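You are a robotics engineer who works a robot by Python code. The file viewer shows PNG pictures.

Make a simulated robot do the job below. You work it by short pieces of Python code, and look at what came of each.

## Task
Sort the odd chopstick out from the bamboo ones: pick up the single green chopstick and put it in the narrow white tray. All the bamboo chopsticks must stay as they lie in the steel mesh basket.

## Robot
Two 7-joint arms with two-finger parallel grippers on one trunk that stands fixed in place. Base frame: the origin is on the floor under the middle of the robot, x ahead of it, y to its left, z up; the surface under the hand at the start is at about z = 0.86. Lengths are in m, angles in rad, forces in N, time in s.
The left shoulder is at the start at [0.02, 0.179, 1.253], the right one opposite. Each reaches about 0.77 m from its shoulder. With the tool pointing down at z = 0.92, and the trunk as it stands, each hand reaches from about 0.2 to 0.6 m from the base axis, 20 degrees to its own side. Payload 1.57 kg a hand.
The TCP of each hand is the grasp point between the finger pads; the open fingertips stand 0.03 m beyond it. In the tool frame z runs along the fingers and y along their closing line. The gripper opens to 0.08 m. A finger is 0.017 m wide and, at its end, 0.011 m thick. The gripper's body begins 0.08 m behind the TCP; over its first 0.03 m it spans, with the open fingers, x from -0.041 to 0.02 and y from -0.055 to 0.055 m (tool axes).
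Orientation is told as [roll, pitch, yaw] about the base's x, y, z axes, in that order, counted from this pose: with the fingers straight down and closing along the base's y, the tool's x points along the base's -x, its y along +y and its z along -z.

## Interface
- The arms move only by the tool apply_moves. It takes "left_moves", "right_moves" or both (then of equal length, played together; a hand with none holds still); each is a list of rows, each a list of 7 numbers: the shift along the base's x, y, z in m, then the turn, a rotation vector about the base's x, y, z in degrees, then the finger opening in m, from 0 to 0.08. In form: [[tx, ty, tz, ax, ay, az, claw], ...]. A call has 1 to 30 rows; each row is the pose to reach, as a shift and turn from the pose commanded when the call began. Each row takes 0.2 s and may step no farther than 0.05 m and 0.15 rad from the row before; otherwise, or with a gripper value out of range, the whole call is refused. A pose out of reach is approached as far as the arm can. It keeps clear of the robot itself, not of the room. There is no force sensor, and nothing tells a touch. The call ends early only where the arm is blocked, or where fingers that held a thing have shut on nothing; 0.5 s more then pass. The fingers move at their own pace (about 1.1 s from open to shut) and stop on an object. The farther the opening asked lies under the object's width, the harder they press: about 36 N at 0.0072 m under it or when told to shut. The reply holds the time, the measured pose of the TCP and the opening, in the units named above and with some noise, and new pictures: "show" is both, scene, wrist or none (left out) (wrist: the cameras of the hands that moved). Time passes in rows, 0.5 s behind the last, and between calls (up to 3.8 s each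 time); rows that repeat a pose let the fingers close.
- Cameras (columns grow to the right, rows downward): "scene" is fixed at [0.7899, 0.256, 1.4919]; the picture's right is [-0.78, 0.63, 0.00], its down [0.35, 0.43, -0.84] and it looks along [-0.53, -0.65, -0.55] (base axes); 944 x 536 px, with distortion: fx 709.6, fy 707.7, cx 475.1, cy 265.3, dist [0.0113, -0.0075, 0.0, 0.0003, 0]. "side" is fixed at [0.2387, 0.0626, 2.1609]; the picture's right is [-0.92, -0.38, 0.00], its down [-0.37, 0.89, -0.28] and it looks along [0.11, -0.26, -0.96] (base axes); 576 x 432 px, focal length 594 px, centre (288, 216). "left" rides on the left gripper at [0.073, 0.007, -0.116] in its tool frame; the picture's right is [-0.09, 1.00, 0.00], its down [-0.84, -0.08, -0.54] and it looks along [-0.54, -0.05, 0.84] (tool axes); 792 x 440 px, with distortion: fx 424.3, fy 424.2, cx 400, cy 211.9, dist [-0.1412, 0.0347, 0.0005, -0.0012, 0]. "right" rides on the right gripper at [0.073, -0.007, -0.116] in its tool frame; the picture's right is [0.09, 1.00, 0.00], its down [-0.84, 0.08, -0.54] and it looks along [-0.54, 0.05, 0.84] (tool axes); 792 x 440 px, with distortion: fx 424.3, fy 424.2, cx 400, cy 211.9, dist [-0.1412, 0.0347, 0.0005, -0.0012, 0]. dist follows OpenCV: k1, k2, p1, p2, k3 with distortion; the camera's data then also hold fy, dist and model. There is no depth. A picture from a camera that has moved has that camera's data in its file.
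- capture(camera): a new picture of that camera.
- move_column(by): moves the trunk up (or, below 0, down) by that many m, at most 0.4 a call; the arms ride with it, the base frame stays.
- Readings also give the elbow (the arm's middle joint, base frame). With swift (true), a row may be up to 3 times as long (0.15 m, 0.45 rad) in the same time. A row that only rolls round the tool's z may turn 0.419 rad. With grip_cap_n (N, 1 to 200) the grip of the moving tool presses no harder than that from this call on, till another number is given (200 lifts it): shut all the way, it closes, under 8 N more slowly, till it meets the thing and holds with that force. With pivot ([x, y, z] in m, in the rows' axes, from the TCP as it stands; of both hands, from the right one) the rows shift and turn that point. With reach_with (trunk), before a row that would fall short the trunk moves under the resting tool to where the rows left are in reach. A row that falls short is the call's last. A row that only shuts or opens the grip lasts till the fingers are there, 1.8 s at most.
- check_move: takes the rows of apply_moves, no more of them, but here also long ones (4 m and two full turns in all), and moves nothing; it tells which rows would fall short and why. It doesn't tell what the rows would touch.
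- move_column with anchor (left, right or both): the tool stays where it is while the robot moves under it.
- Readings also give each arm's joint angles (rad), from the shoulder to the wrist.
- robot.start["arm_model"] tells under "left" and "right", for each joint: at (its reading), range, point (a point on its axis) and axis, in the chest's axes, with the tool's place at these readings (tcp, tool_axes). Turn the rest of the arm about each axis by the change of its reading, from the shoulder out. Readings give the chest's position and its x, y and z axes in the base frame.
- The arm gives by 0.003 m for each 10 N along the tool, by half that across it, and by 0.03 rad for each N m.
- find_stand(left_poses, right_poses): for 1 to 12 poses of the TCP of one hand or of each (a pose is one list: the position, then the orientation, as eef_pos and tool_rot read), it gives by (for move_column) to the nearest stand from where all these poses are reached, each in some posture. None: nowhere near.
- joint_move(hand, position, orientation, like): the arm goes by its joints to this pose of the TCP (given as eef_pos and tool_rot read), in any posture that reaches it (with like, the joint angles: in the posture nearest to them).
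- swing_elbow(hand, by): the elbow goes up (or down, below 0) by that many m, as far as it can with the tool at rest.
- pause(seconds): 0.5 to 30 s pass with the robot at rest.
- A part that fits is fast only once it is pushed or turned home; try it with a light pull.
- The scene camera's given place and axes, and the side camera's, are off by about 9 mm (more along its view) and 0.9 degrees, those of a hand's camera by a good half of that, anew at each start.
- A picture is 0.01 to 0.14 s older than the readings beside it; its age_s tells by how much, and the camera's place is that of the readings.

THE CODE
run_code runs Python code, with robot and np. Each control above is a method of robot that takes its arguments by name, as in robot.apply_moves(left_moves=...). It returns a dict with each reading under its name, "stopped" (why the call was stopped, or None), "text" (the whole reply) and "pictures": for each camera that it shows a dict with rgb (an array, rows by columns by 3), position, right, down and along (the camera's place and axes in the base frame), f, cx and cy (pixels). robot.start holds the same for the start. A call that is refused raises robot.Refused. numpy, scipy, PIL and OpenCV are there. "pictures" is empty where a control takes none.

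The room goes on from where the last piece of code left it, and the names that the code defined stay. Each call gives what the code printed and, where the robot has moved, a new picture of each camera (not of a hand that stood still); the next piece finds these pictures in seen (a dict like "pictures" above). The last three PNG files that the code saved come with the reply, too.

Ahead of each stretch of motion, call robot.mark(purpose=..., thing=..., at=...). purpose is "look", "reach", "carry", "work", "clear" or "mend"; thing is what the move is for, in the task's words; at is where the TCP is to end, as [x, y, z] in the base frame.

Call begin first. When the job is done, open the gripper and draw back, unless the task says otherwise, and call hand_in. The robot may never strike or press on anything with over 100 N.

Request:
begin()

```text
The code runs in /workdir/runs/start0.
time: 0.0
left_eef_pos: [0.3958, -0.0669, 1.1883]
left_tool_rot: [0.0, -0.001, 0.001]
left_gripper_width: 0.0802
left_joint angles: [1.836, 0.091, -1.422, 1.356, -1.346, 1.791, -1.831]
left_elbow: [0.2984, 0.1761, 1.3336]
right_eef_pos: [0.2958, -0.3443, 1.2043]
right_tool_rot: [0.0, 0.0, 0.002]
right_gripper_width: 0.08
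right_joint angles: [0.0, 1.965, 0.3, 1.962, -1.091, 1.677, -2.663]
right_elbow: [0.0466, -0.4429, 1.3732]
trunk travel left (down, up): [-0.306, 0.264]
chest position: [-0.0004, -0.0006, 1.2531]
chest axes: [[1.0, 0.0002, 0.0], [-0.0002, 1.0, 0.0], [0.0, 0.0, 1.0]]
at 0 s; pictures: scene, right, left, side
```

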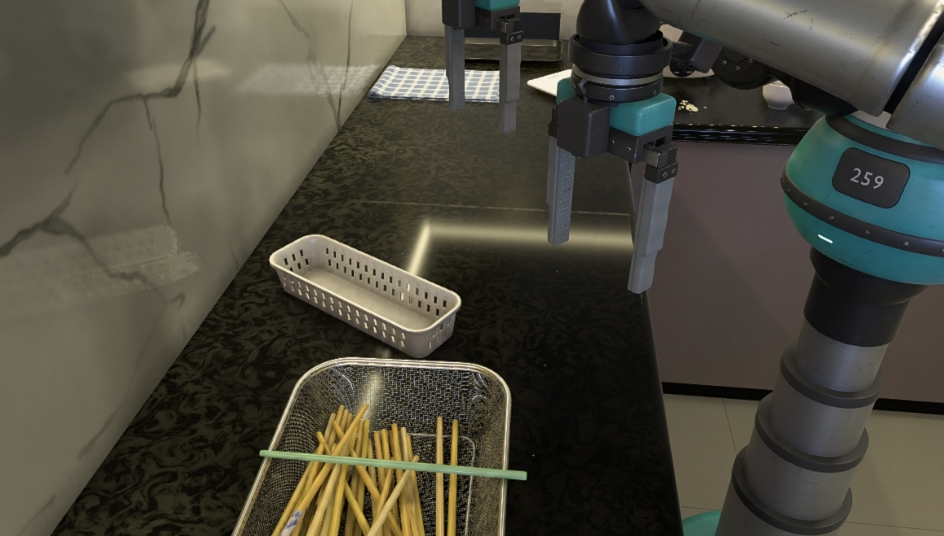

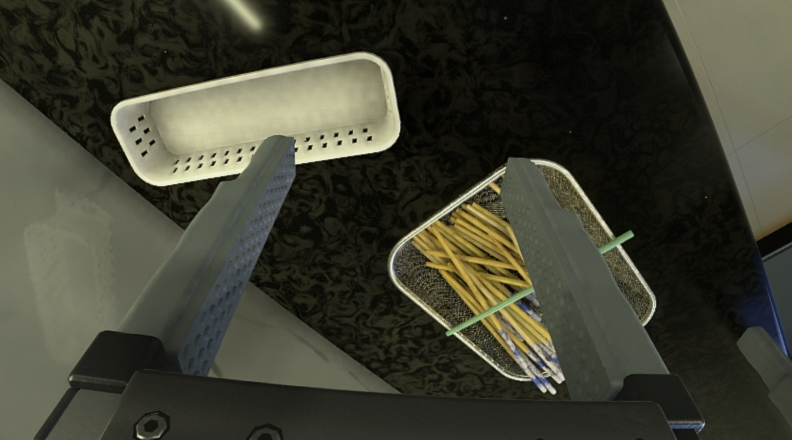

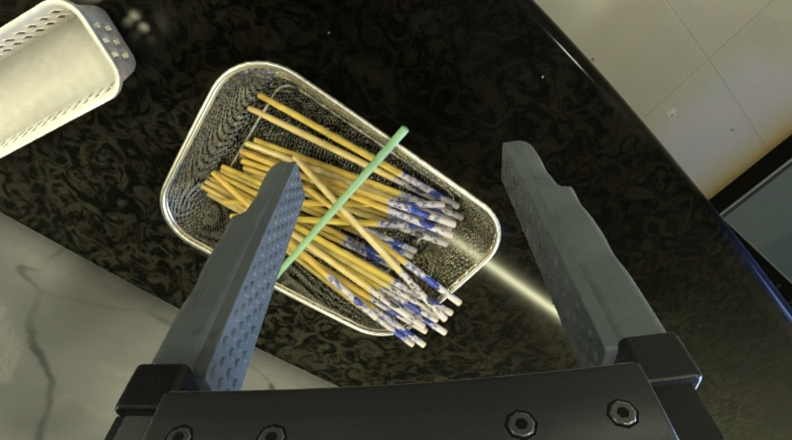

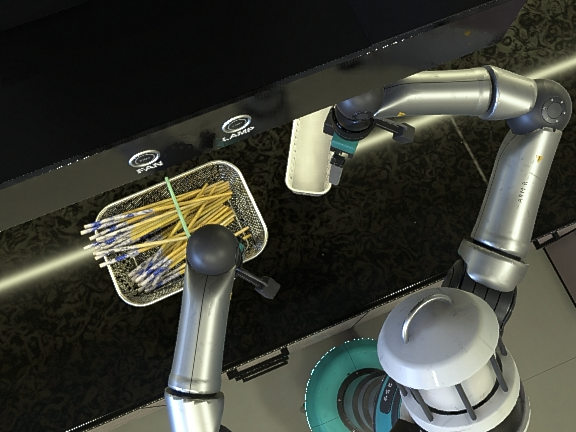

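```python
import cv2
from PIL import Image
print(robot.start.keys())
P=robot.start['pictures']
for k,v in P.items():
    print(k,{a:b for a,b in v.items() if a!='rgb'}, v['rgb'].shape)
print(robot.start['arm_model'])
def crop(p,box,s,name):
    im=Image.fromarray(p['rgb']).crop(box); im=im.resize((im.width*s,im.height*s),Image.BICUBIC); im.save(name)
crop(P['scene'],(220,200,560,536),4,'a.png')
crop(P['left'],(140,40,520,370),4,'b.png')
crop(P['side'],(70,90,370,320),4,'c.png')
```

```text
dict_keys(['stopped', 'text', 'time', 'left_eef_pos', 'left_tool_rot', 'left_gripper_width', 'left_joint angles', 'left_elbow', 'right_eef_pos', 'right_tool_rot', 'right_gripper_width', 'right_joint angles', 'right_elbow', 'trunk travel left (down, up)', 'chest position', 'chest axes', 'pictures', 'arm_model'])
scene {'position': array([0.7899, 0.256 , 1.4919]), 'right': array([-0.7755,  0.6313,  0.    ]), 'down': array([ 0.346 ,  0.4251, -0.8364]), 'along': array([-0.528 , -0.6487, -0.5481]), 'f': 709.6, 'cx': 475.1, 'cy': 265.3, 'fy': 707.7, 'dist': array([ 0.0113, -0.0075,  0.    ,  0.0003,  0.    ]), 'model': 'radial', 'age_s': 0.069} (536, 944, 3)
right {'position': array([ 0.2232, -0.3512,  1.3192]), 'right': array([-9.130e-02,  9.958e-01,  5.000e-04]), 'down': array([0.8376, 0.0765, 0.541 ]), 'along': array([ 0.5387,  0.0499, -0.8411]), 'f': 424.3, 'cx': 400.0, 'cy': 211.9, 'fy': 424.2, 'dist': array([-0.1412,  0.0347,  0.0005, -0.0012,  0.    ]), 'model': 'radial', 'age_s': 0.067} (440, 792, 3)
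left {'position': array([ 0.322 , -0.0592,  1.3038]), 'right': array([ 9.190e-02,  9.957e-01, -1.000e-04]), 'down': array([ 0.8369, -0.0772,  0.5419]), 'along': array([ 0.5396, -0.0499, -0.8404]), 'f': 424.3, 'cx': 400.0, 'cy': 211.9, 'fy': 424.2, 'dist': array([-0.1412,  0.0347,  0.0005, -0.0012,  0.    ]), 'model': 'radial', 'age_s': 0.076} (440, 792, 3)
side {'position': array([0.2387, 0.0626, 2.1609]), 'right': array([-0.9233, -0.384 ,  0.    ]), 'down': array([-0.3686,  0.8864, -0.2798]), 'along': array([ 0.1075, -0.2584, -0.96  ]), 'f': 593.5, 'cx': 288.0, 'cy': 216.0, 'age_s': 0.072} (432, 576, 3)
{'left': {'at': [1.83539, 0.09128, -1.42175, 1.35612, -1.34513, 1.79088, -1.83137], 'range': [[-1.15192, 2.96706], [-0.40143, 2.56563], [-2.56563, 2.56563], [0.03491, 2.51327], [-2.86234, 2.86234], [-2.00713, 2.00713], [-3.00197, 3.00197]], 'point': [[0.02, 0.1132, 0.0], [0.02, 0.1792, 0.0], [0.104, 0.1872, 0.0228], [0.3013, 0.1779, 0.0806], [0.3492, 0.1053, 0.1056], [0.3953, -0.0671, 0.1455], [0.3953, -0.0671, 0.0905]], 'axis': [[0.0, -1.0, 0.0], [-0.2615, 0.0, 0.9652], [-0.9612, -0.0912, -0.2604], [0.2717, -0.1478, -0.951], [-0.2519, 0.9428, -0.2185], [0.9661, 0.2583, 0.0006], [-0.0007, 0.0001, 1.0]], 'slides': [False, False, False, False, False, False, False], 'tcp': [0.3954, -0.0671, -0.0645], 'tool_axes': [[-1.0, -0.0007, -0.0007], [-0.0007, 1.0, -0.0001], [0.0007, -0.0001, -1.0]]}, 'right': {'at': [0.00017, 1.96559, 0.30002, 1.96245, -1.09031, 1.67656, -2.66372], 'range': [[-1.15192, 2.96706], [-0.40143, 2.56563], [-2.56563, 2.56563], [0.03491, 2.51327], [-2.86234, 2.86234], [-2.00713, 2.00713], [-3.00197, 3.00197]], 'point': [[0.02, -0.1132, 0.0], [0.02, -0.1792, 0.0], [0.02, -0.2599, 0.0336], [0.047, -0.4448, 0.1197], [0.1333, -0.4284, 0.1418], [0.2947, -0.3448,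 0.1611], [0.2947, -0.3448, 0.1061]], 'axis': [[0.0, -1.0, 0.0], [-1.0, 0.0, -0.0002], [-0.0001, -0.9231, 0.3846], [-0.2957, 0.3674, 0.8818], [0.883, 0.4574, 0.1055], [-0.46, 0.8879, 0.0], [0.0, 0.0, -1.0]], 'slides': [False, False, False, False, False, False, False], 'tcp': [0.2947, -0.3448, -0.0489], 'tool_axes': [[-1.0, -0.0002, 0.0], [-0.0002, 1.0, 0.0], [0.0, 0.0, -1.0]]}}
at 0 s; pictures: a.png, b.png, c.png
```

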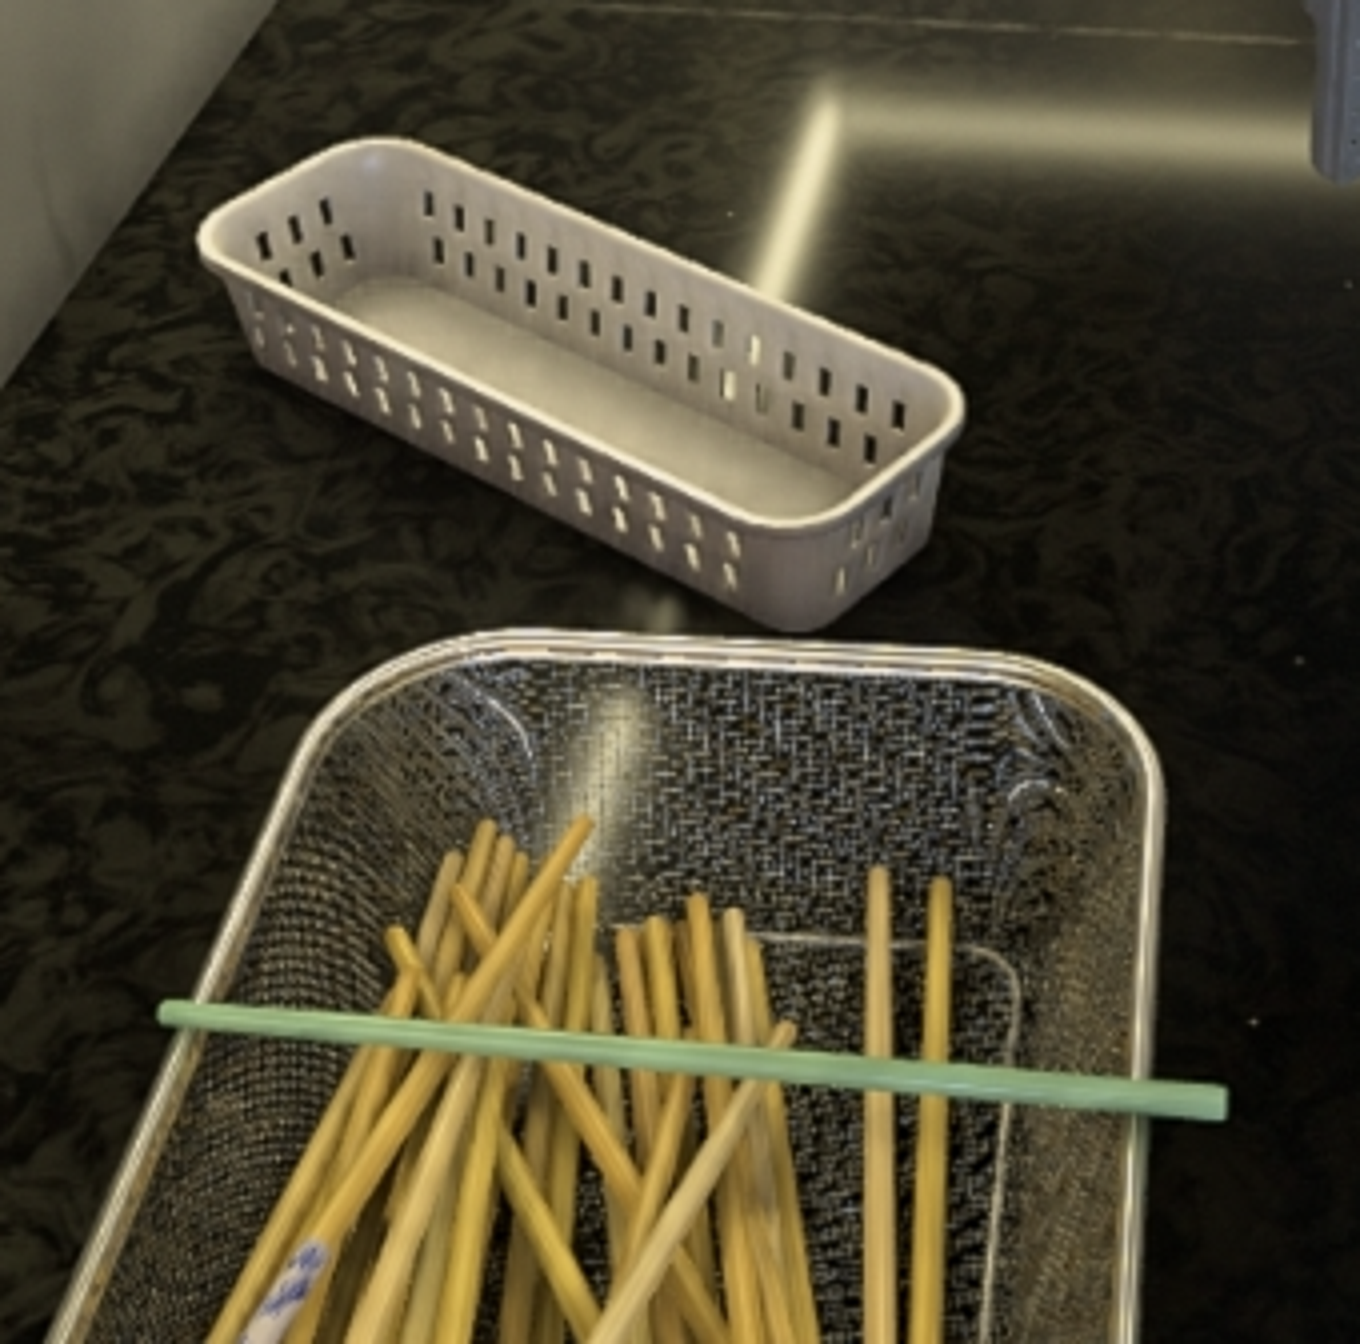

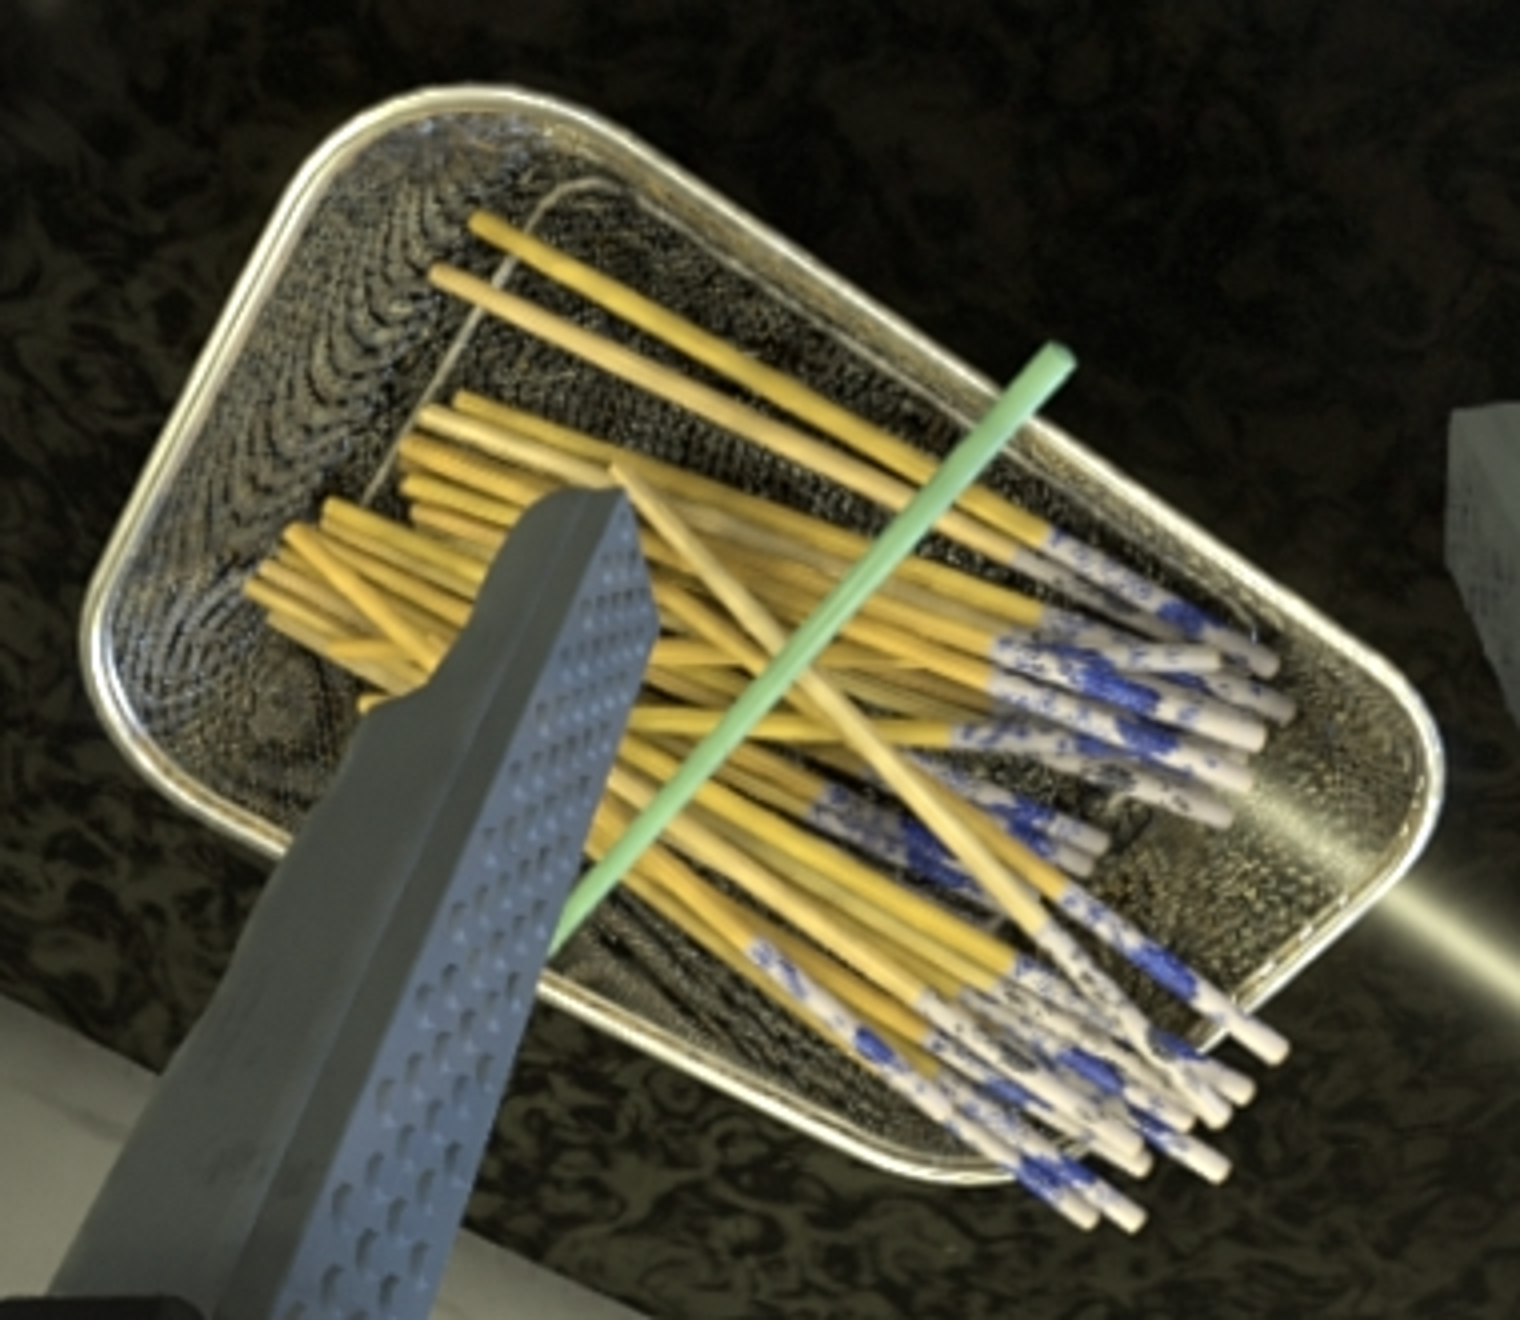

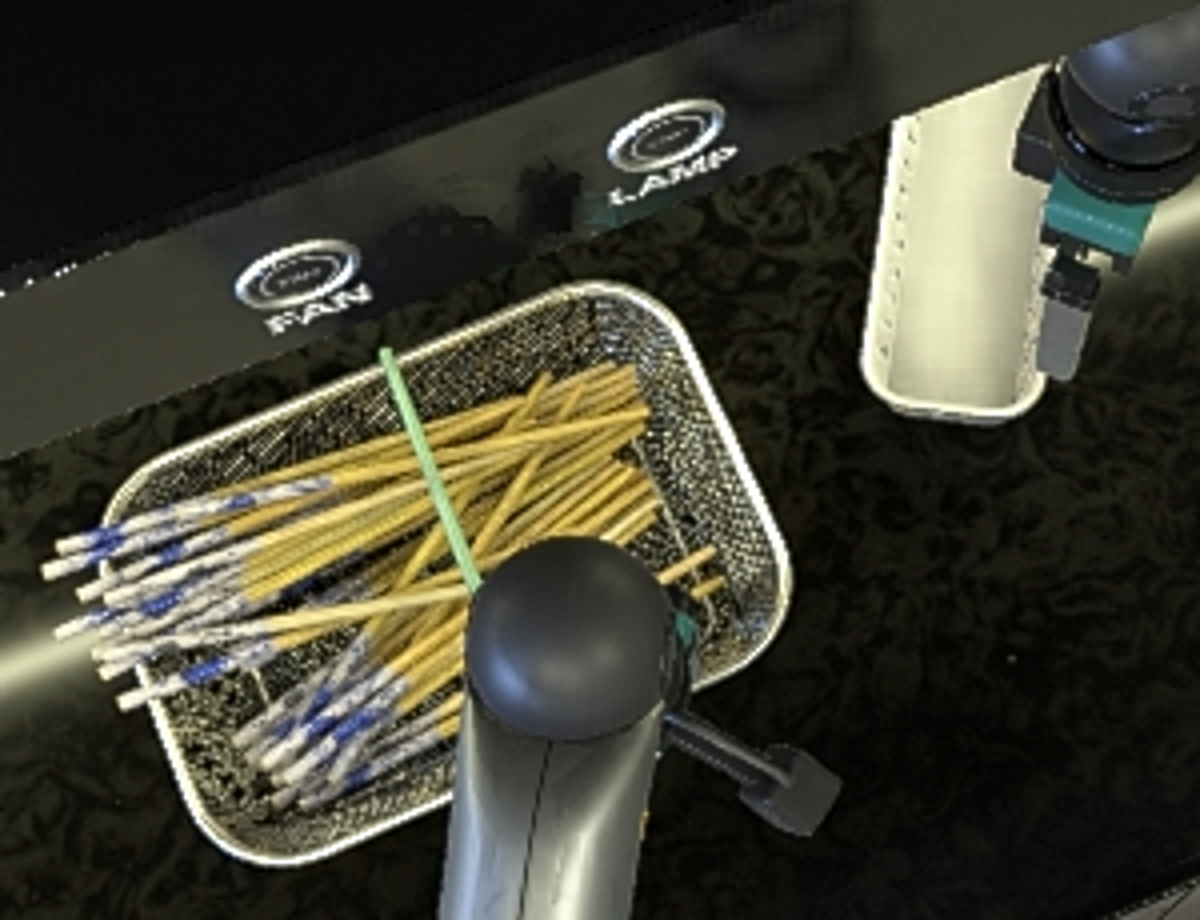

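```python
def KD(p):
    K=np.array([[p['f'],0,p['cx']],[0,p.get('fy',p['f']),p['cy']],[0,0,1.]])
    return K,np.array(p.get('dist',np.zeros(5)),float)
def Rm(p):
    return np.array([p['right'],p['down'],p['along']])
def ray(p,uv):
    K,D=KD(p)
    n=cv2.undistortPointsIter(np.array([[uv]],float),K,D,None,None,(3,100,1e-9))[0,0]
    d=Rm(p).T@np.array([n[0],n[1],1.]); return np.array(p['position']),d/np.linalg.norm(d)
def proj(p,X):
    K,D=KD(p); X=np.atleast_2d(X).astype(float)
    c=(X-p['position'])@Rm(p).T
    return cv2.projectPoints(c,np.zeros(3),np.zeros(3),K,D)[0][:,0]
def tri(obs):
    A=np.zeros((3,3));b=np.zeros(3);rs=[]
    for p,uv in obs:
        o,d=ray(p,uv);M=np.eye(3)-np.outer(d,d);A+=M;b+=M@o;rs.append((o,M))
    X=np.linalg.solve(A,b)
    return X,[round(float(np.linalg.norm(M@(X-o))),4) for o,M in rs]
def onz(p,uv,z):
    o,d=ray(p,uv);return o+d*(z-o[2])/d[2]
np.set_printoptions(precision=4,suppress=True)
S,L,R,T=P['scene'],P['left'],P['right'],P['side']
thick=tri([(S,(526.5,475.5)),(L,(405.5,127.5)),(R,(632.5,234))]);print(thick)
thin=tri([(S,(259.8,453)),(T,(166,177)),(R,(447,333.5))]);print(thin)
print(np.linalg.norm(thick[0]-thin[0]))
crop(R,(370,140,680,410),4,'a.png')
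crop(R,(90,30,420,210),4,'b.png')
crop(L,(0,0,180,180),5,'c.png')
```

```text
(array([ 0.4626, -0.0677,  0.9511]), [0.0003, 0.0018, 0.0016])
(array([ 0.6492, -0.2491,  0.9486]), [0.0061, 0.0067, 0.0053])
0.26021971495589735
at 0 s; pictures: a.png, b.png, c.png
```

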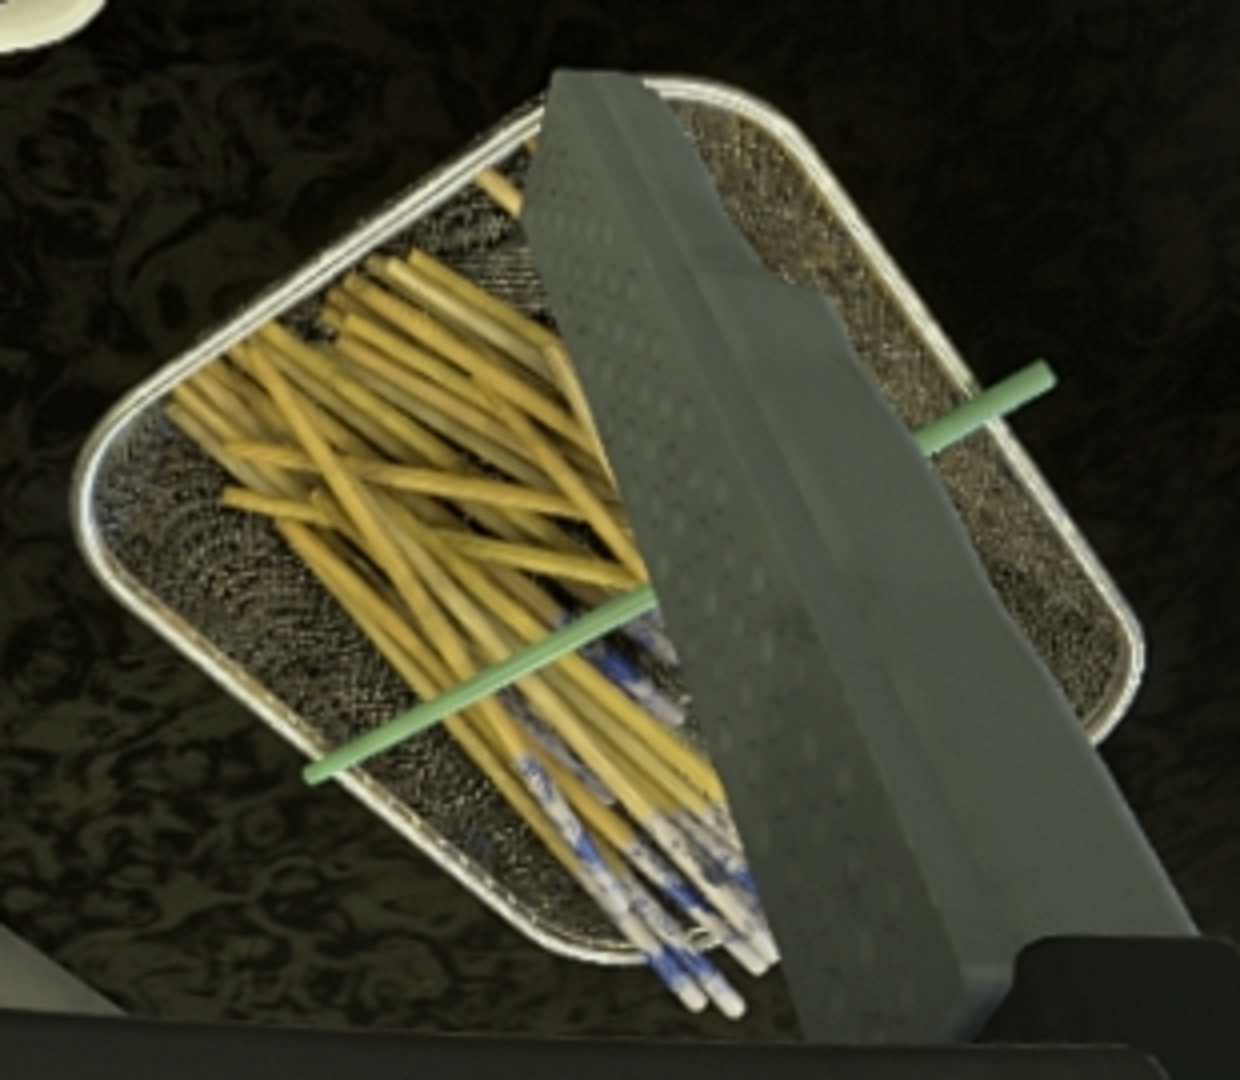

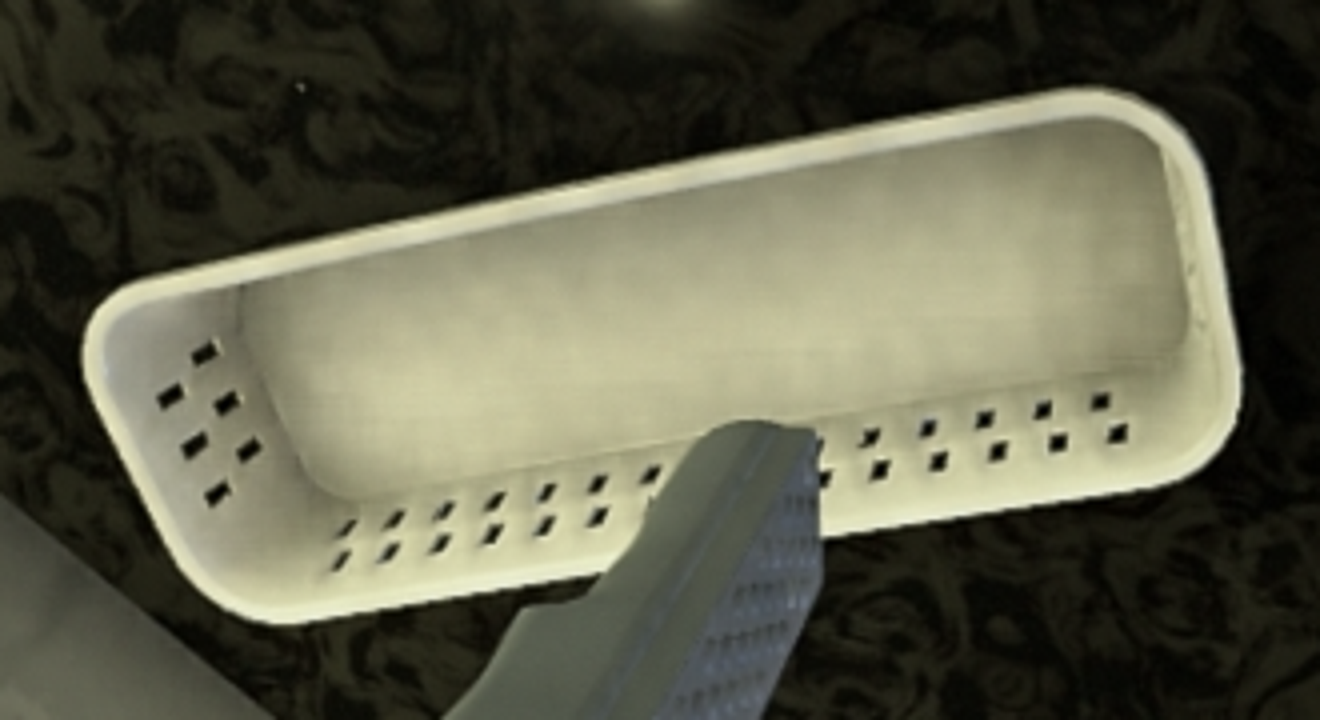

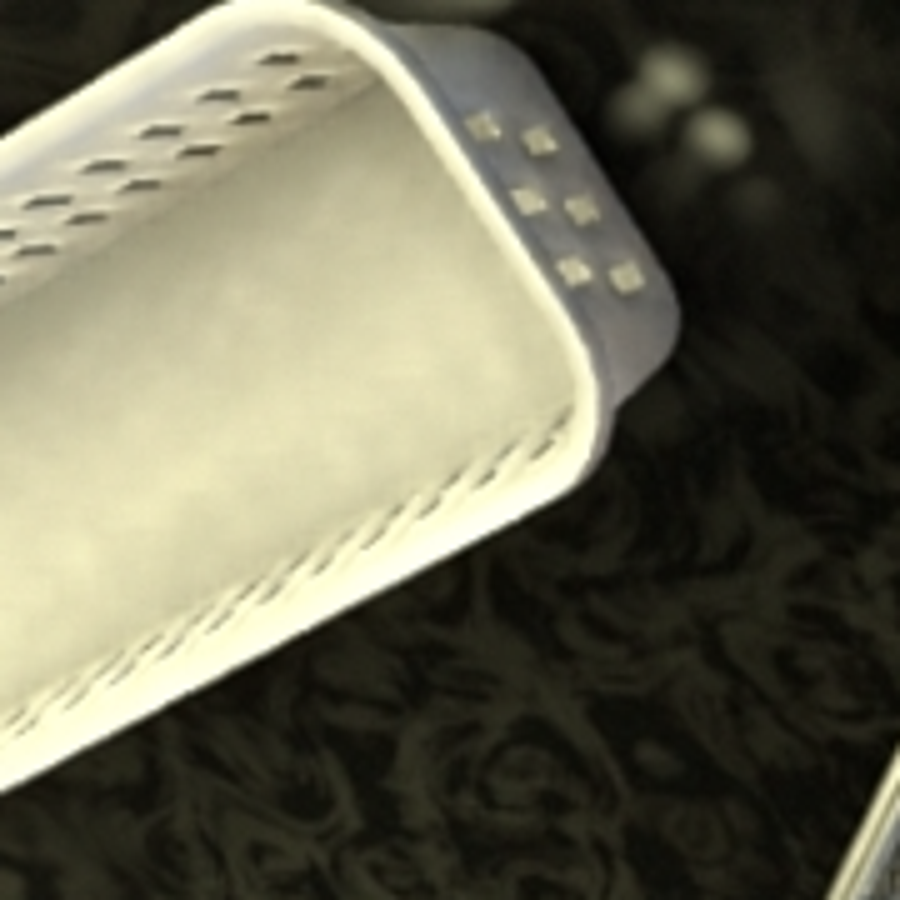

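```python
from scipy.optimize import least_squares
from scipy.spatial.transform import Rotation as Rot
s=lambda x,y:('S',(220+x/4,200+y/4))
l=lambda x,y:('L',(140+x/4,40+y/4))
l2=lambda x,y:('L',(x/5,y/5))
t=lambda x,y:('T',(70+x/4,90+y/4))
r=lambda x,y:('R',(370+x/4,140+y/4))
r2=lambda x,y:('R',(90+x/4,30+y/4))
F={'thick':[s(1226,1103),l(1062,352),r(1049,373)],
'thin':[s(160,1013),t(385,350),r(306,776)],
'A':[s(940,880),l(472,218),t(722,582)],
'B':[s(878,868),l(432,272),t(715,551)],
'C':[s(790,1024),l(615,465),r(550,345)],
'D':[s(587,818),l(289,530),t(648,411),r(245,345)],
'E':[s(393,930),l(362,703),r(224,496),t(549,374)],
'F':[s(458,888),l(330,652),r(224,450),t(581,383)],
'G':[l(1140,1222),t(44,572),r(738,1012)],
'H':[l(1090,1220),t(58,547),r(700,1005)],
'I':[l(1285,1053),t(120,703)],
'J':[s(733,910),l(422,414),r(372,264)],
'h1':[s(263,244),r2(217,493)],'h2':[s(294,228),r2(194,445)],'h3':[s(326,211),r2(171,395)],'h4':[s(347,247),r2(204,352)],'h5':[s(318,264),r2(227,402)],
'n1':[l2(484,126),s(916,484)],'n2':[l2(528,201),s(886,508)],'n3':[l2(573,270),s(857,533)],'n4':[l2(626,276),s(841,580)],
'w1':[s(898,413),l2(280,59)],'w2':[s(870,449),l2(311,82)],'w3':[s(824,381),l2(161,131)],'w4':[s(797,415),l2(199,151)],
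'v1':[r2(1118,433),s(733,543)],'v2':[r2(1101,401),s(730,577)],
}
cams0={'S':S,'L':L,'R':R,'T':T}
def adj(p,x):
    q=dict(p);M=Rm(p)
    q['position']=p['position']+M.T@x[:3]
    M2=(M.T@Rot.from_rotvec(x[3:]).as_matrix()).T
    q['right'],q['down'],q['along']=M2
    return q
def BA(F,cams0):
    names=list(F); ids='SLRT'
    X0=np.array([tri([(cams0[c],uv) for c,uv in F[n]])[0] for n in names])
    sig={'S':(.006,.009),'T':(.006,.009),'L':(.003,.005),'R':(.003,.005)}
    def cs(x): return {k:adj(p,x[6*ids.index(k[0]):6*ids.index(k[0])+6]) for k,p in cams0.items()}
    def res(x):
        C=cs(x);X=x[24:].reshape(-1,3);o=[]
        for n,Xi in zip(names,X):
            for c,uv in F[n]: o+=list((proj(C[c],Xi)[0]-uv)/0.7)
        for i,k in enumerate(ids):
            o+=list(x[6*i:6*i+3]/sig[k][0])+list(x[6*i+3:6*i+6]/sig[k][1])
        return np.array(o)
    sol=least_squares(res,np.r_[np.zeros(24),X0.ravel()],loss='soft_l1',x_scale=0.01)
    cov=np.linalg.inv(sol.jac.T@sol.jac)
    sd=np.sqrt(np.diag(cov))[24:].reshape(-1,3)
    X=dict(zip(names,sol.x[24:].reshape(-1,3)));C=cs(sol.x)
    for i,n in enumerate(names): print(n,X[n],sd[i],[round(float(np.linalg.norm(proj(C[c],X[n])[0]-uv)),1) for c,uv in F[n]])
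    print(sol.x[:24].reshape(4,6))
    return X,C,dict(zip(ids,sol.x[:24].reshape(4,6)))
X,C,off=BA(F,cams0)
```

```text
thick [ 0.4677 -0.0649  0.9405] [0.0032 0.0028 0.0046] [0.2, 0.3, 0.3]
thin [ 0.6535 -0.2522  0.9368] [0.0039 0.0031 0.0048] [0.6, 0.5, 0.5]
A [ 0.4388 -0.2168  0.8736] [0.0032 0.003  0.0055] [0.2, 0.2, 0.3]
B [ 0.4511 -0.2309  0.8752] [0.0032 0.0031 0.0054] [0.1, 0.2, 0.5]
C [ 0.509  -0.1919  0.884 ] [0.0034 0.0029 0.005 ] [0.1, 0.1, 0.1]
D [ 0.5144 -0.2879  0.89  ] [0.0034 0.0031 0.0051] [0.4, 0.5, 0.3, 0.5]
E [ 0.5771 -0.2873  0.886 ] [0.0037 0.0031 0.0051] [0.5, 0.4, 0.5, 0.3]
F [ 0.5564 -0.2893  0.8882] [0.0036 0.0031 0.0051] [0.6, 0.5, 0.1, 0.4]
G [ 0.7606 -0.0684  0.9486] [0.0047 0.0031 0.0051] [0.1, 0.2, 0.4]
H [ 0.7601 -0.0839  0.9465] [0.0048 0.0031 0.0051] [0.4, 0.4, 0.2]
I [ 0.6908 -0.0204  0.9469] [0.0047 0.0031 0.0056] [0.2, 0.3]
J [ 0.4924 -0.2476  0.8709] [0.0034 0.0032 0.0053] [1.0, 0.5, 2.1]
h1 [ 0.4471 -0.6344  0.8848] [0.0038 0.0057 0.0064] [0.2, 0.1]
h2 [ 0.4323 -0.6386  0.8842] [0.0037 0.0058 0.0065] [0.0, 0.0]
h3 [ 0.4169 -0.6422  0.8842] [0.0037 0.0059 0.0066] [0.0, 0.0]
h4 [ 0.411  -0.6412  0.8653] [0.0037 0.0059 0.0069] [0.0, 0.0]
h5 [ 0.426  -0.6365  0.8661] [0.0037 0.0058 0.0067] [0.1, 0.1]
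n1 [ 0.3425 -0.3562  0.8874] [0.0031 0.004  0.0063] [0.3, 0.4]
n2 [ 0.3577 -0.3532  0.8868] [0.0031 0.0039 0.0061] [0.0, 0.0]
n3 [ 0.3724 -0.3499  0.8858] [0.0031 0.0038 0.006 ] [0.1, 0.1]
n4 [ 0.3779 -0.3518  0.8667] [0.0031 0.0039 0.0062] [0.1, 0.1]
w1 [ 0.323  -0.3934  0.8872] [0.0031 0.0045 0.0066] [0.0, 0.0]
w2 [ 0.3284 -0.404   0.8678] [0.0032 0.0046 0.0068] [0.3, 0.2]
w3 [ 0.3313 -0.4268  0.886 ] [0.0032 0.0048 0.0066] [0.2, 0.1]
w4 [ 0.337  -0.4367  0.8675] [0.0032 0.0049 0.0069] [0.1, 0.0]
v1 [ 0.4074 -0.3704  0.8859] [0.0032 0.0033 0.0055] [0.2, 0.3]
v2 [ 0.4061 -0.3765  0.8667] [0.0032 0.0034 0.0057] [0.1, 0.1]
[[ 0.001   0.0075  0.0034 -0.0071 -0.0063 -0.0067]
 [ 0.001   0.0012 -0.0026 -0.0025  0.0008  0.0141]
 [-0.0009 -0.0003  0.001   0.002  -0.0032 -0.0033]
 [ 0.001  -0.001  -0.0002  0.0026  0.0036  0.001 ]]
at 0 s; pictures: none, as the robot has not moved
```

```python
def rrect(cx,cy,th,a,b,rr,z,n=400):
    pts=[]
    for k,(sx,sy) in enumerate([(1,1),(-1,1),(-1,-1),(1,-1)]):
        for ph in np.linspace(k*np.pi/2,(k+1)*np.pi/2,12):
            pts.append([sx*(a-rr)+rr*np.cos(ph),sy*(b-rr)+rr*np.sin(ph)])
    pts=np.array(pts+[pts[0]]);c,sn=np.cos(th),np.sin(th)
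    return np.c_[cx+pts[:,0]*c-pts[:,1]*sn,cy+pts[:,0]*sn+pts[:,1]*c,np.full(len(pts),z)]
def sd_rr(p,cx,cy,th,a,b,rr):
    c,sn=np.cos(th),np.sin(th);d=p[:2]-[cx,cy];q=np.abs([d[0]*c+d[1]*sn,-d[0]*sn+d[1]*c])-[a-rr,b-rr]
    return np.linalg.norm(np.maximum(q,0))+min(max(q),0)-rr
rim=[s(207,240),s(280,182),s(385,144),s(560,207),s(750,292),s(900,358),s(955,405),s(890,475),s(790,521),s(600,447),s(400,350),s(260,280),
r2(93,355),r2(130,294),r2(400,229),r2(700,169),r2(1000,112),r2(1100,101),r2(1185,170),r2(1222,330),r2(1215,440),r2(1000,497),r2(500,582),r2(280,612),r2(150,500),
l2(280,8),l2(380,60),l2(480,200),l2(585,380),l2(400,560),l2(100,718),l2(100,88),
t(868,360),t(885,220),t(950,410),t(1030,400)]
def res(x): return [sd_rr(onz(C[c],uv,x[6]),*x[:6]) for c,uv in rim]
so=least_squares(res,[0.395,-0.495,np.radians(-75),0.15,0.055,0.02,0.91]);tr=so.x;print(tr,np.degrees(tr[2]),np.round(so.fun,4))
fl=[r2(243,330),r2(275,410),r2(340,498),r2(500,470),r2(900,402),r2(1150,362),s(340,293),s(400,275),s(560,340),s(760,432),l2(100,245),l2(340,105),t(888,370),t(905,220)]
def res2(x): return [sd_rr(onz(C[c],uv,x[3]),*tr[:3],*x[:3]) for c,uv in fl]
so=least_squares(res2,[0.14,0.04,0.02,0.86]);flo=so.x;print(flo,np.round(so.fun,4))
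# bamboo C: other end
print(tri([(C['L'],l(1222,1120)[1]),(C['T'],t(95,658)[1])]),tri([(C['L'],l(1043,930)[1]),(C['T'],t(268,624)[1])]))
print(tri([(C['L'],l(750,945)[1]),(C['T'],t(330,483)[1]),(C['R'],r(522,760)[1]),(C['S'],s(315,1240)[1])]))
def ortho(p,z,x0,x1,y0,y1,res=0.0005):
    xs=np.arange(x1,x0,-res);ys=np.arange(y1,y0,-res)
    G=np.stack(np.meshgrid(xs,ys,indexing='ij'),-1).reshape(-1,2)
    uv=proj(p,np.c_[G,np.full(len(G),z)]).reshape(len(xs),len(ys),2).astype(np.float32)-0.5
    return cv2.remap(p['rgb'],uv[...,0],uv[...,1],cv2.INTER_CUBIC)
# wall line
for uv in [(52,535),(228,283),(405,38)]: print('wall',onz(C['S'],uv,0.85))
for uv in [(682,535),(650,320),(630,170)]: print('edge',onz(C['S'],uv,0.85))
for z in (1.5,1.6,1.7): print('hood',z,onz(C['T'],(70,205),z),onz(C['T'],(330,106),z))
```

```text
[ 0.3945 -0.496  -1.3133  0.1519  0.0501  0.0291  0.9047] -75.2481566093231 [ 0.0006 -0.0014 -0.0019  0.0003  0.0001  0.0005  0.0004 -0.0001 -0.0015
 -0.0003  0.0008  0.0007  0.0011  0.0005  0.0004 -0.0004 -0.0006  0.
 -0.0001  0.0009  0.0028 -0.0005  0.0003 -0.0011  0.0015  0.0004 -0.0006
 -0.0009  0.0003 -0.0012 -0.0022  0.0009  0.0004  0.0017 -0.0003 -0.0013]
[0.1405 0.0394 0.021  0.8503] [-0.0007  0.0004  0.0014 -0.0023 -0.0014  0.0002  0.0001 -0.0013  0.0005
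  0.0021 -0.001  -0.0021  0.0007  0.0032]
(array([ 0.7135, -0.0387,  0.95  ]), [0.0016, 0.0016]) (array([ 0.6416, -0.0884,  0.9388]), [0.001, 0.001])
(array([ 0.6512, -0.1759,  0.9251]), [0.0011, 0.0015, 0.0009, 0.0012])
wall [ 0.844  -0.3649  0.85  ]
wall [ 0.5252 -0.685   0.85  ]
wall [-0.4332 -1.6197  0.85  ]
edge [0.3404 0.0368 0.85  ]
edge [ 0.0856 -0.2168  0.85  ]
edge [-0.2686 -0.5633  0.85  ]
hood 1.5 [ 0.5506 -0.0343  1.5   ] [ 0.3167 -0.2694  1.5   ]
hood 1.6 [ 0.5034 -0.0199  1.6   ] [ 0.3049 -0.2194  1.6   ]
hood 1.7 [ 0.4561 -0.0054  1.7   ] [ 0.293  -0.1694  1.7   ]
at 0 s; pictures: none, as the robot has not moved
```

```python
u=(X['thin']-X['thick']);u/=np.linalg.norm(u);yaw=np.degrees(np.arctan2(u[1],u[0]));g=X['thick']+0.11*u;print(g,yaw)
st=robot.start
def ease(t): 
    t=np.clip(t,0,1);return t*t*(3-2*t)
pre=np.array([g[0],g[1],1.025])
d=pre-np.array(st['right_eef_pos']);N=12
rrows=[[*(d[:2]*ease(i/N)),d[2]*ease(i/N)**1.3,0,0,yaw*ease(i/N),0.08-0.048*ease(i/N)] for i in range(1,N+1)]
dl=np.array([-0.02,0.15,0])
lrows=[[*(dl*ease(i/7)),0,0,0,0.08] for i in range(1,N+1)]
print(robot.check_move(right_moves=rrows)['text'])
print(robot.check_move(right_moves=rrows+[[d[0],d[1],d[2]-0.065,0,0,yaw,0.032]],left_moves=lrows+[lrows[-1]])['text'])
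print(robot.find_stand(right_poses=[[g[0],g[1],0.96,0,0,np.radians(yaw)],[0.39,-0.477,0.885,0,0,tr[2]],[0.39,-0.477,1.0,0,0,tr[2]]]))
print(robot.find_stand(left_poses=[[g[0],g[1],0.96,0,0,np.radians(yaw)],[0.39,-0.477,0.885,0,0,tr[2]]]))
```

```text
[ 0.5452 -0.143   0.939 ] -45.229948898703014
right hand would fall short: row 9, 10, 11, 12 (row 9: joint 1, 2 at its end (1 is at the shoulder); short by 0.021 m and 0.035 rad; another posture of the arm reaches the last pose; with reach_with the robot looks for a place from which the rows are in reach)
right hand would fall short: row 9, 10, 11, 12, 13 (row 9: joint 1, 2 at its end (1 is at the shoulder); short by 0.021 m and 0.035 rad; another posture of the arm reaches the last pose; with reach_with the robot looks for a place from which the rows are in reach)
{'stopped': None, 'text': 'by: -0.1', 'by': -0.1, 'pictures': {}}
{'stopped': None, 'text': 'by: None', 'by': None, 'pictures': {}}
at 0 s; pictures: scene, side
```

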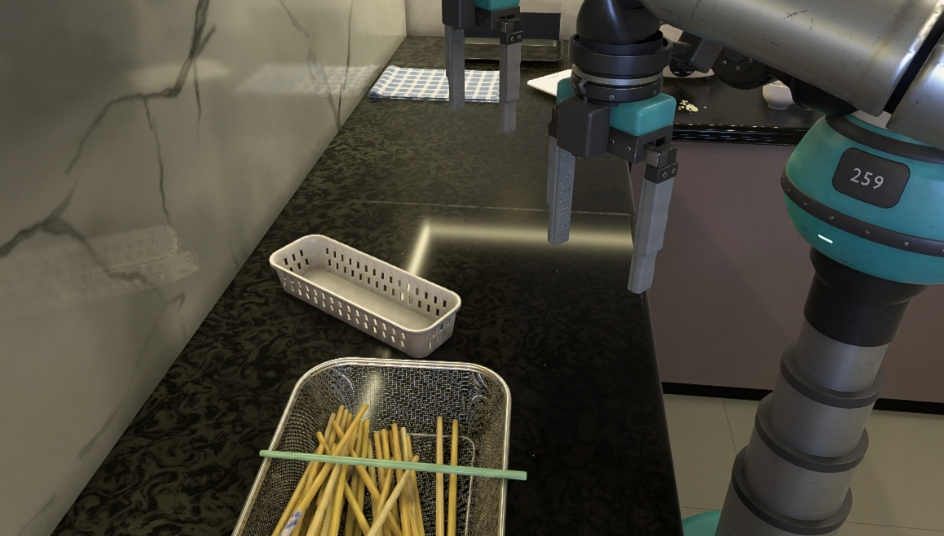

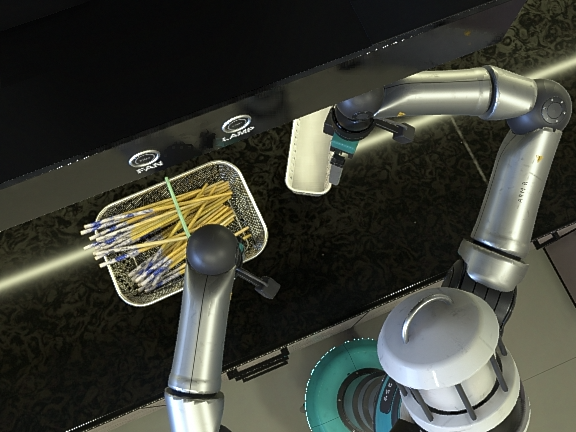

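```python
AM=st['arm_model']
def fk(q,hand='right',chest=np.array(st['chest position'])):
    m=AM[hand];Rr=np.eye(3);tt=np.zeros(3);pts=[]
    for i in range(7):
        p=np.array(m['point'][i]);a=np.array(m['axis'][i]);a=a/np.linalg.norm(a)
        pts.append(Rr@p+tt+chest)
        Ri=Rot.from_rotvec(a*(q[i]-m['at'][i])).as_matrix()
        tt=tt+Rr@(p-Ri@p);Rr=Rr@Ri
    return Rr@np.array(m['tcp'])+tt+chest,Rr,np.array(pts)
rng_=np.array(AM['right']['range'])
def ik(p,yawd,q0,dz=0,ez=None,w=1e-3):
    ch=np.array(st['chest position'])+[0,0,dz];Rt=Rot.from_euler('z',yawd,degrees=True)
    def f(q):
        a,b,pts=fk(q,chest=ch)
        o=np.r_[a-p,0.3*(Rot.from_matrix(b)*Rt.inv()).as_rotvec(),w*(q-q0)]
        if ez is not None:o=np.r_[o,0.1*(pts[3,2]-ez)]
        return o
    so=least_squares(f,np.clip(q0,rng_[:,0]+.01,rng_[:,1]-.01),bounds=(rng_[:,0],rng_[:,1]))
    return so.x,np.linalg.norm(so.fun[:6]),fk(so.x,chest=ch)[2][3]
q0=np.array([1.6,0.3,1.4,0.8,-1.4,1.6,-1.0])
for q0 in ([1.6,0.3,1.4,0.8,-1.4,1.6,-1.0],[1.6,0.3,-1.4,0.8,-1.4,1.6,-1.0]):
  for dz in (0,-0.1):
    for p,yw in ((pre,yaw),([g[0],g[1],0.96],yaw),([0.39,-0.477,1.0],-75),([0.39,-0.477,0.885],-75)):
        print(dz,np.array(p),*ik(np.array(p),yw,np.array(q0),dz))
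for pose in [[g[0],g[1],0.96,0,0,np.radians(yaw)],[g[0],g[1],1.025,0,0,np.radians(yaw)],[0.39,-0.477,0.885,0,0,tr[2]],[0.39,-0.477,1.0,0,0,tr[2]]]:
    print(robot.find_stand(right_poses=[pose])['by'])
```

```text
0 [ 0.5452 -0.143   1.025 ] [ 1.1615  0.1637 -0.5422  0.9188 -2.5389  1.9389 -2.0182] 6.709192161081629e-06 [ 0.295  -0.2128  1.1601]
0 [ 0.5452 -0.143   0.96  ] [ 1.0603  0.138  -0.5181  0.853  -2.6137  1.8004 -2.0616] 6.500592717138182e-06 [ 0.285  -0.206   1.1327]
0 [ 0.39  -0.477  1.   ] [ 0.5985  0.9129 -0.0409  1.3233 -2.3138  1.9781 -2.0184] 5.602243747791273e-06 [ 0.1438 -0.4095  1.1211]
0 [ 0.39  -0.477  0.885] [ 0.4575  0.7793 -0.0123  1.1531 -2.4445  1.709  -2.1162] 5.534723544014356e-06 [ 0.1366 -0.3842  1.0795]
-0.1 [ 0.5452 -0.143   1.025 ] [ 1.445   0.2321 -0.8058  0.8551 -2.1945  2.0071 -1.9209] 1.0452705527151149e-05 [ 0.3079 -0.2269  1.1364]
-0.1 [ 0.5452 -0.143   0.96  ] [ 1.2285  0.1648 -0.5449  0.9192 -2.5117  2.0011 -2.0076] 7.017582779770383e-06 [ 0.3006 -0.2131  1.0787]
-0.1 [ 0.39  -0.477  1.   ] [ 1.0194  1.1571 -0.5301  1.3137 -1.9422  2.0071 -1.8727] 1.6537803441094133e-05 [ 0.1433 -0.4407  1.1057]
-0.1 [ 0.39  -0.477  0.885] [ 0.5687  0.8986 -0.0331  1.3126 -2.3276  1.9448 -2.0271] 5.571062218903379e-06 [ 0.1415 -0.4071  1.0149]
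0 [ 0.5452 -0.143   1.025 ] [ 1.5352  0.3708 -1.5682  0.9189 -1.591   1.5425 -1.8038] 4.464065053062051e-06 [ 0.3011 -0.2589  1.2432]
0 [ 0.5452 -0.143   0.96  ] [ 1.4266  0.34   -1.6026  0.8531 -1.6213  1.4214 -1.8331] 5.629142029745916e-06 [ 0.3005 -0.2502  1.2114]
0 [ 0.39  -0.477  1.   ] [ 1.4317  1.3056 -1.54    1.3233 -1.5809  1.4616 -1.8149] 7.4593769885306e-06 [ 0.1224 -0.4534  1.2396]
0 [ 0.39  -0.477  0.885] [ 1.1905  1.1877 -1.6064  1.1531 -1.5424  1.1583 -1.8706] 7.451367705428703e-06 [ 0.1447 -0.4393  1.202 ]
-0.1 [ 0.5452 -0.143   1.025 ] [ 1.7041  0.3406 -1.5175  0.8552 -1.5397  1.7269 -1.8318] 6.0860671393998304e-06 [ 0.3008 -0.2504  1.1923]
-0.1 [ 0.5452 -0.143   0.96  ] [ 1.5935  0.3709 -1.5488  0.9193 -1.5723  1.6077 -1.8036] 4.530626182269911e-06 [ 0.3012 -0.259   1.1601]
-0.1 [ 0.39  -0.477  1.   ] [ 1.6295  1.2971 -1.4458  1.3136 -1.6019  1.7505 -1.8179] 6.626972661851572e-06 [ 0.125  -0.4526  1.1628]
-0.1 [ 0.39  -0.477  0.885] [ 1.4024  1.298  -1.5538  1.3126 -1.5777  1.419  -1.8178] 7.5086553395242055e-06 [ 0.1239 -0.4526  1.1359]
-0.1
0.0
-0.1
0.0
at 0 s; pictures: scene, side
```

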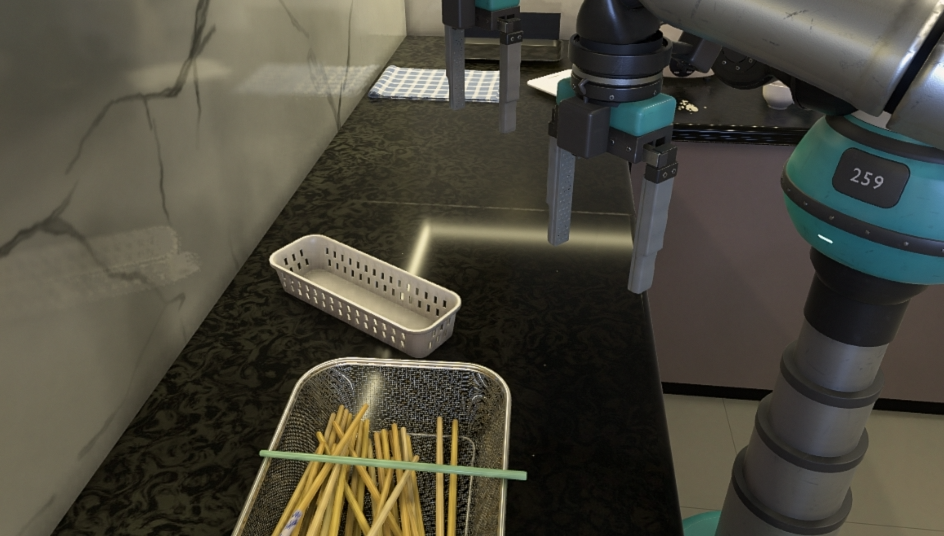

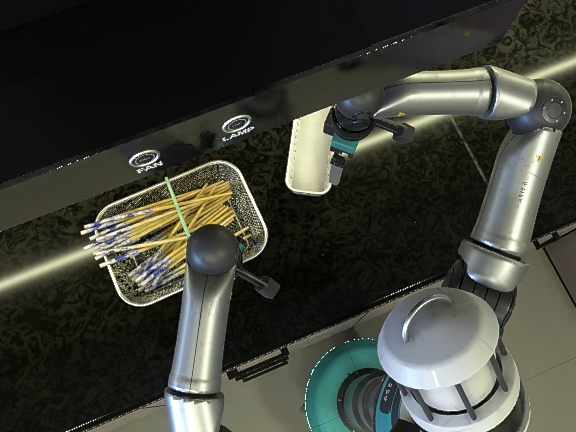

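```python
p0=np.array(st['right_eef_pos'])
def bez(Pts,t):
    Pts=np.array(Pts,float)
    while len(Pts)>1: Pts=Pts[:-1]*(1-t)+Pts[1:]*t
    return Pts[0]
N=16
for c1,c2 in [((0.32,-0.34,1.05),(0.40,-0.28,1.025)),((0.296,-0.344,1.0),(0.36,-0.30,1.025)),((0.42,-0.36,1.10),(0.50,-0.28,1.04)),((0.36,-0.36,1.03),(0.48,-0.28,1.025))]:
    rows=[[*(bez([p0,c1,c2,pre],i/N)-p0),0,0,yaw*i/N,0.08-0.048*i/N] for i in range(1,N+1)]
    rows+=[[*(np.array([g[0],g[1],0.96])-p0),0,0,yaw,0.032],[*(np.array([g[0],g[1],1.02])-p0),0,0,yaw,0.032],[*(np.array([0.39,-0.477,1.0])-p0),0,0,-75,0.032],[*(np.array([0.39,-0.477,0.885])-p0),0,0,-75,0.032]]
    print(c1,c2,robot.check_move(right_moves=rows)['text'])
qa=np.array(st['right_joint angles']);qb=np.array([1.5352,0.3708,-1.5682,0.9189,-1.591,1.5425,-1.8038])
for tt in np.linspace(0,1,11):
    a,b,pts=fk(qa+(qb-qa)*tt);print(a,Rot.from_matrix(b).as_euler('xyz'),pts[3])
```

```text
(0.32, -0.34, 1.05) (0.4, -0.28, 1.025) right hand would fall short: row 14, 15, 16, 17, 18, 19, 20 (row 14: joint 1, 2 at its end (1 is at the shoulder); short by 0.013 m and 0.017 rad; another posture of the arm reaches the last pose; with reach_with the robot looks for a place from which the rows are in reach)
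(0.296, -0.344, 1.0) (0.36, -0.3, 1.025) right hand would fall short: row 15, 16, 17, 18, 19, 20 (row 15: joint 1, 2 at its end (1 is at the shoulder); short by 0.04 m and 0.052 rad; another posture of the arm reaches the last pose; with reach_with the robot looks for a place from which the rows are in reach)
(0.42, -0.36, 1.1) (0.5, -0.28, 1.04) right hand would fall short: row 13, 14, 15, 16, 17, 18, 19, 20 (row 13: joint 1, 2 at its end (1 is at the shoulder); short by 0.022 m and 0.035 rad; another posture of the arm reaches the last pose; with reach_with the robot looks for a place from which the rows are in reach)
(0.36, -0.36, 1.03) (0.48, -0.28, 1.025) right hand would fall short: row 13, 14, 15, 16, 17, 18, 19, 20 (row 13: joint 1, 2 at its end (1 is at the shoulder); short by 0.012 m and 0.017 rad; another posture of the arm reaches the last pose; with reach_with the robot looks for a place from which the rows are in reach)
[ 0.2943 -0.3456  1.2041] [-0.0001  0.0001 -0.0012] [ 0.0466 -0.4455  1.3726]
[ 0.3052 -0.3769  1.178 ] [ 0.155  -0.0132 -0.2375] [ 0.0365 -0.4623  1.3274]
[ 0.32   -0.3923  1.1405] [ 0.2918  0.0437 -0.4241] [ 0.0405 -0.4703  1.2805]
[ 0.3411 -0.3887  1.0977] [ 0.3869  0.1434 -0.5527] [ 0.0582 -0.4694  1.2368]
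[ 0.368  -0.3665  1.0564] [ 0.4318  0.2545 -0.6304] [ 0.0878 -0.4595  1.2007]
[ 0.3981 -0.3294  1.0222] [ 0.4264  0.3492 -0.6735] [ 0.126  -0.4411  1.1757]
[ 0.4284 -0.2835  0.9981] [ 0.3744  0.4052 -0.7002] [ 0.1689 -0.4151  1.1639]
[ 0.4571 -0.2363  0.9854] [ 0.2859  0.4058 -0.7232] [ 0.2118 -0.3826  1.1662]
[ 0.4848 -0.1947  0.9844] [ 0.1792  0.3398 -0.7464] [ 0.2505 -0.3448  1.1818]
[ 0.5134 -0.1631  0.9965] [ 0.077   0.2033 -0.7683] [ 0.2812 -0.3031  1.2085]
[ 0.5452 -0.143   1.025 ] [ 0.     -0.     -0.7895] [ 0.3011 -0.2589  1.2432]
at 0 s; pictures: scene, side
```

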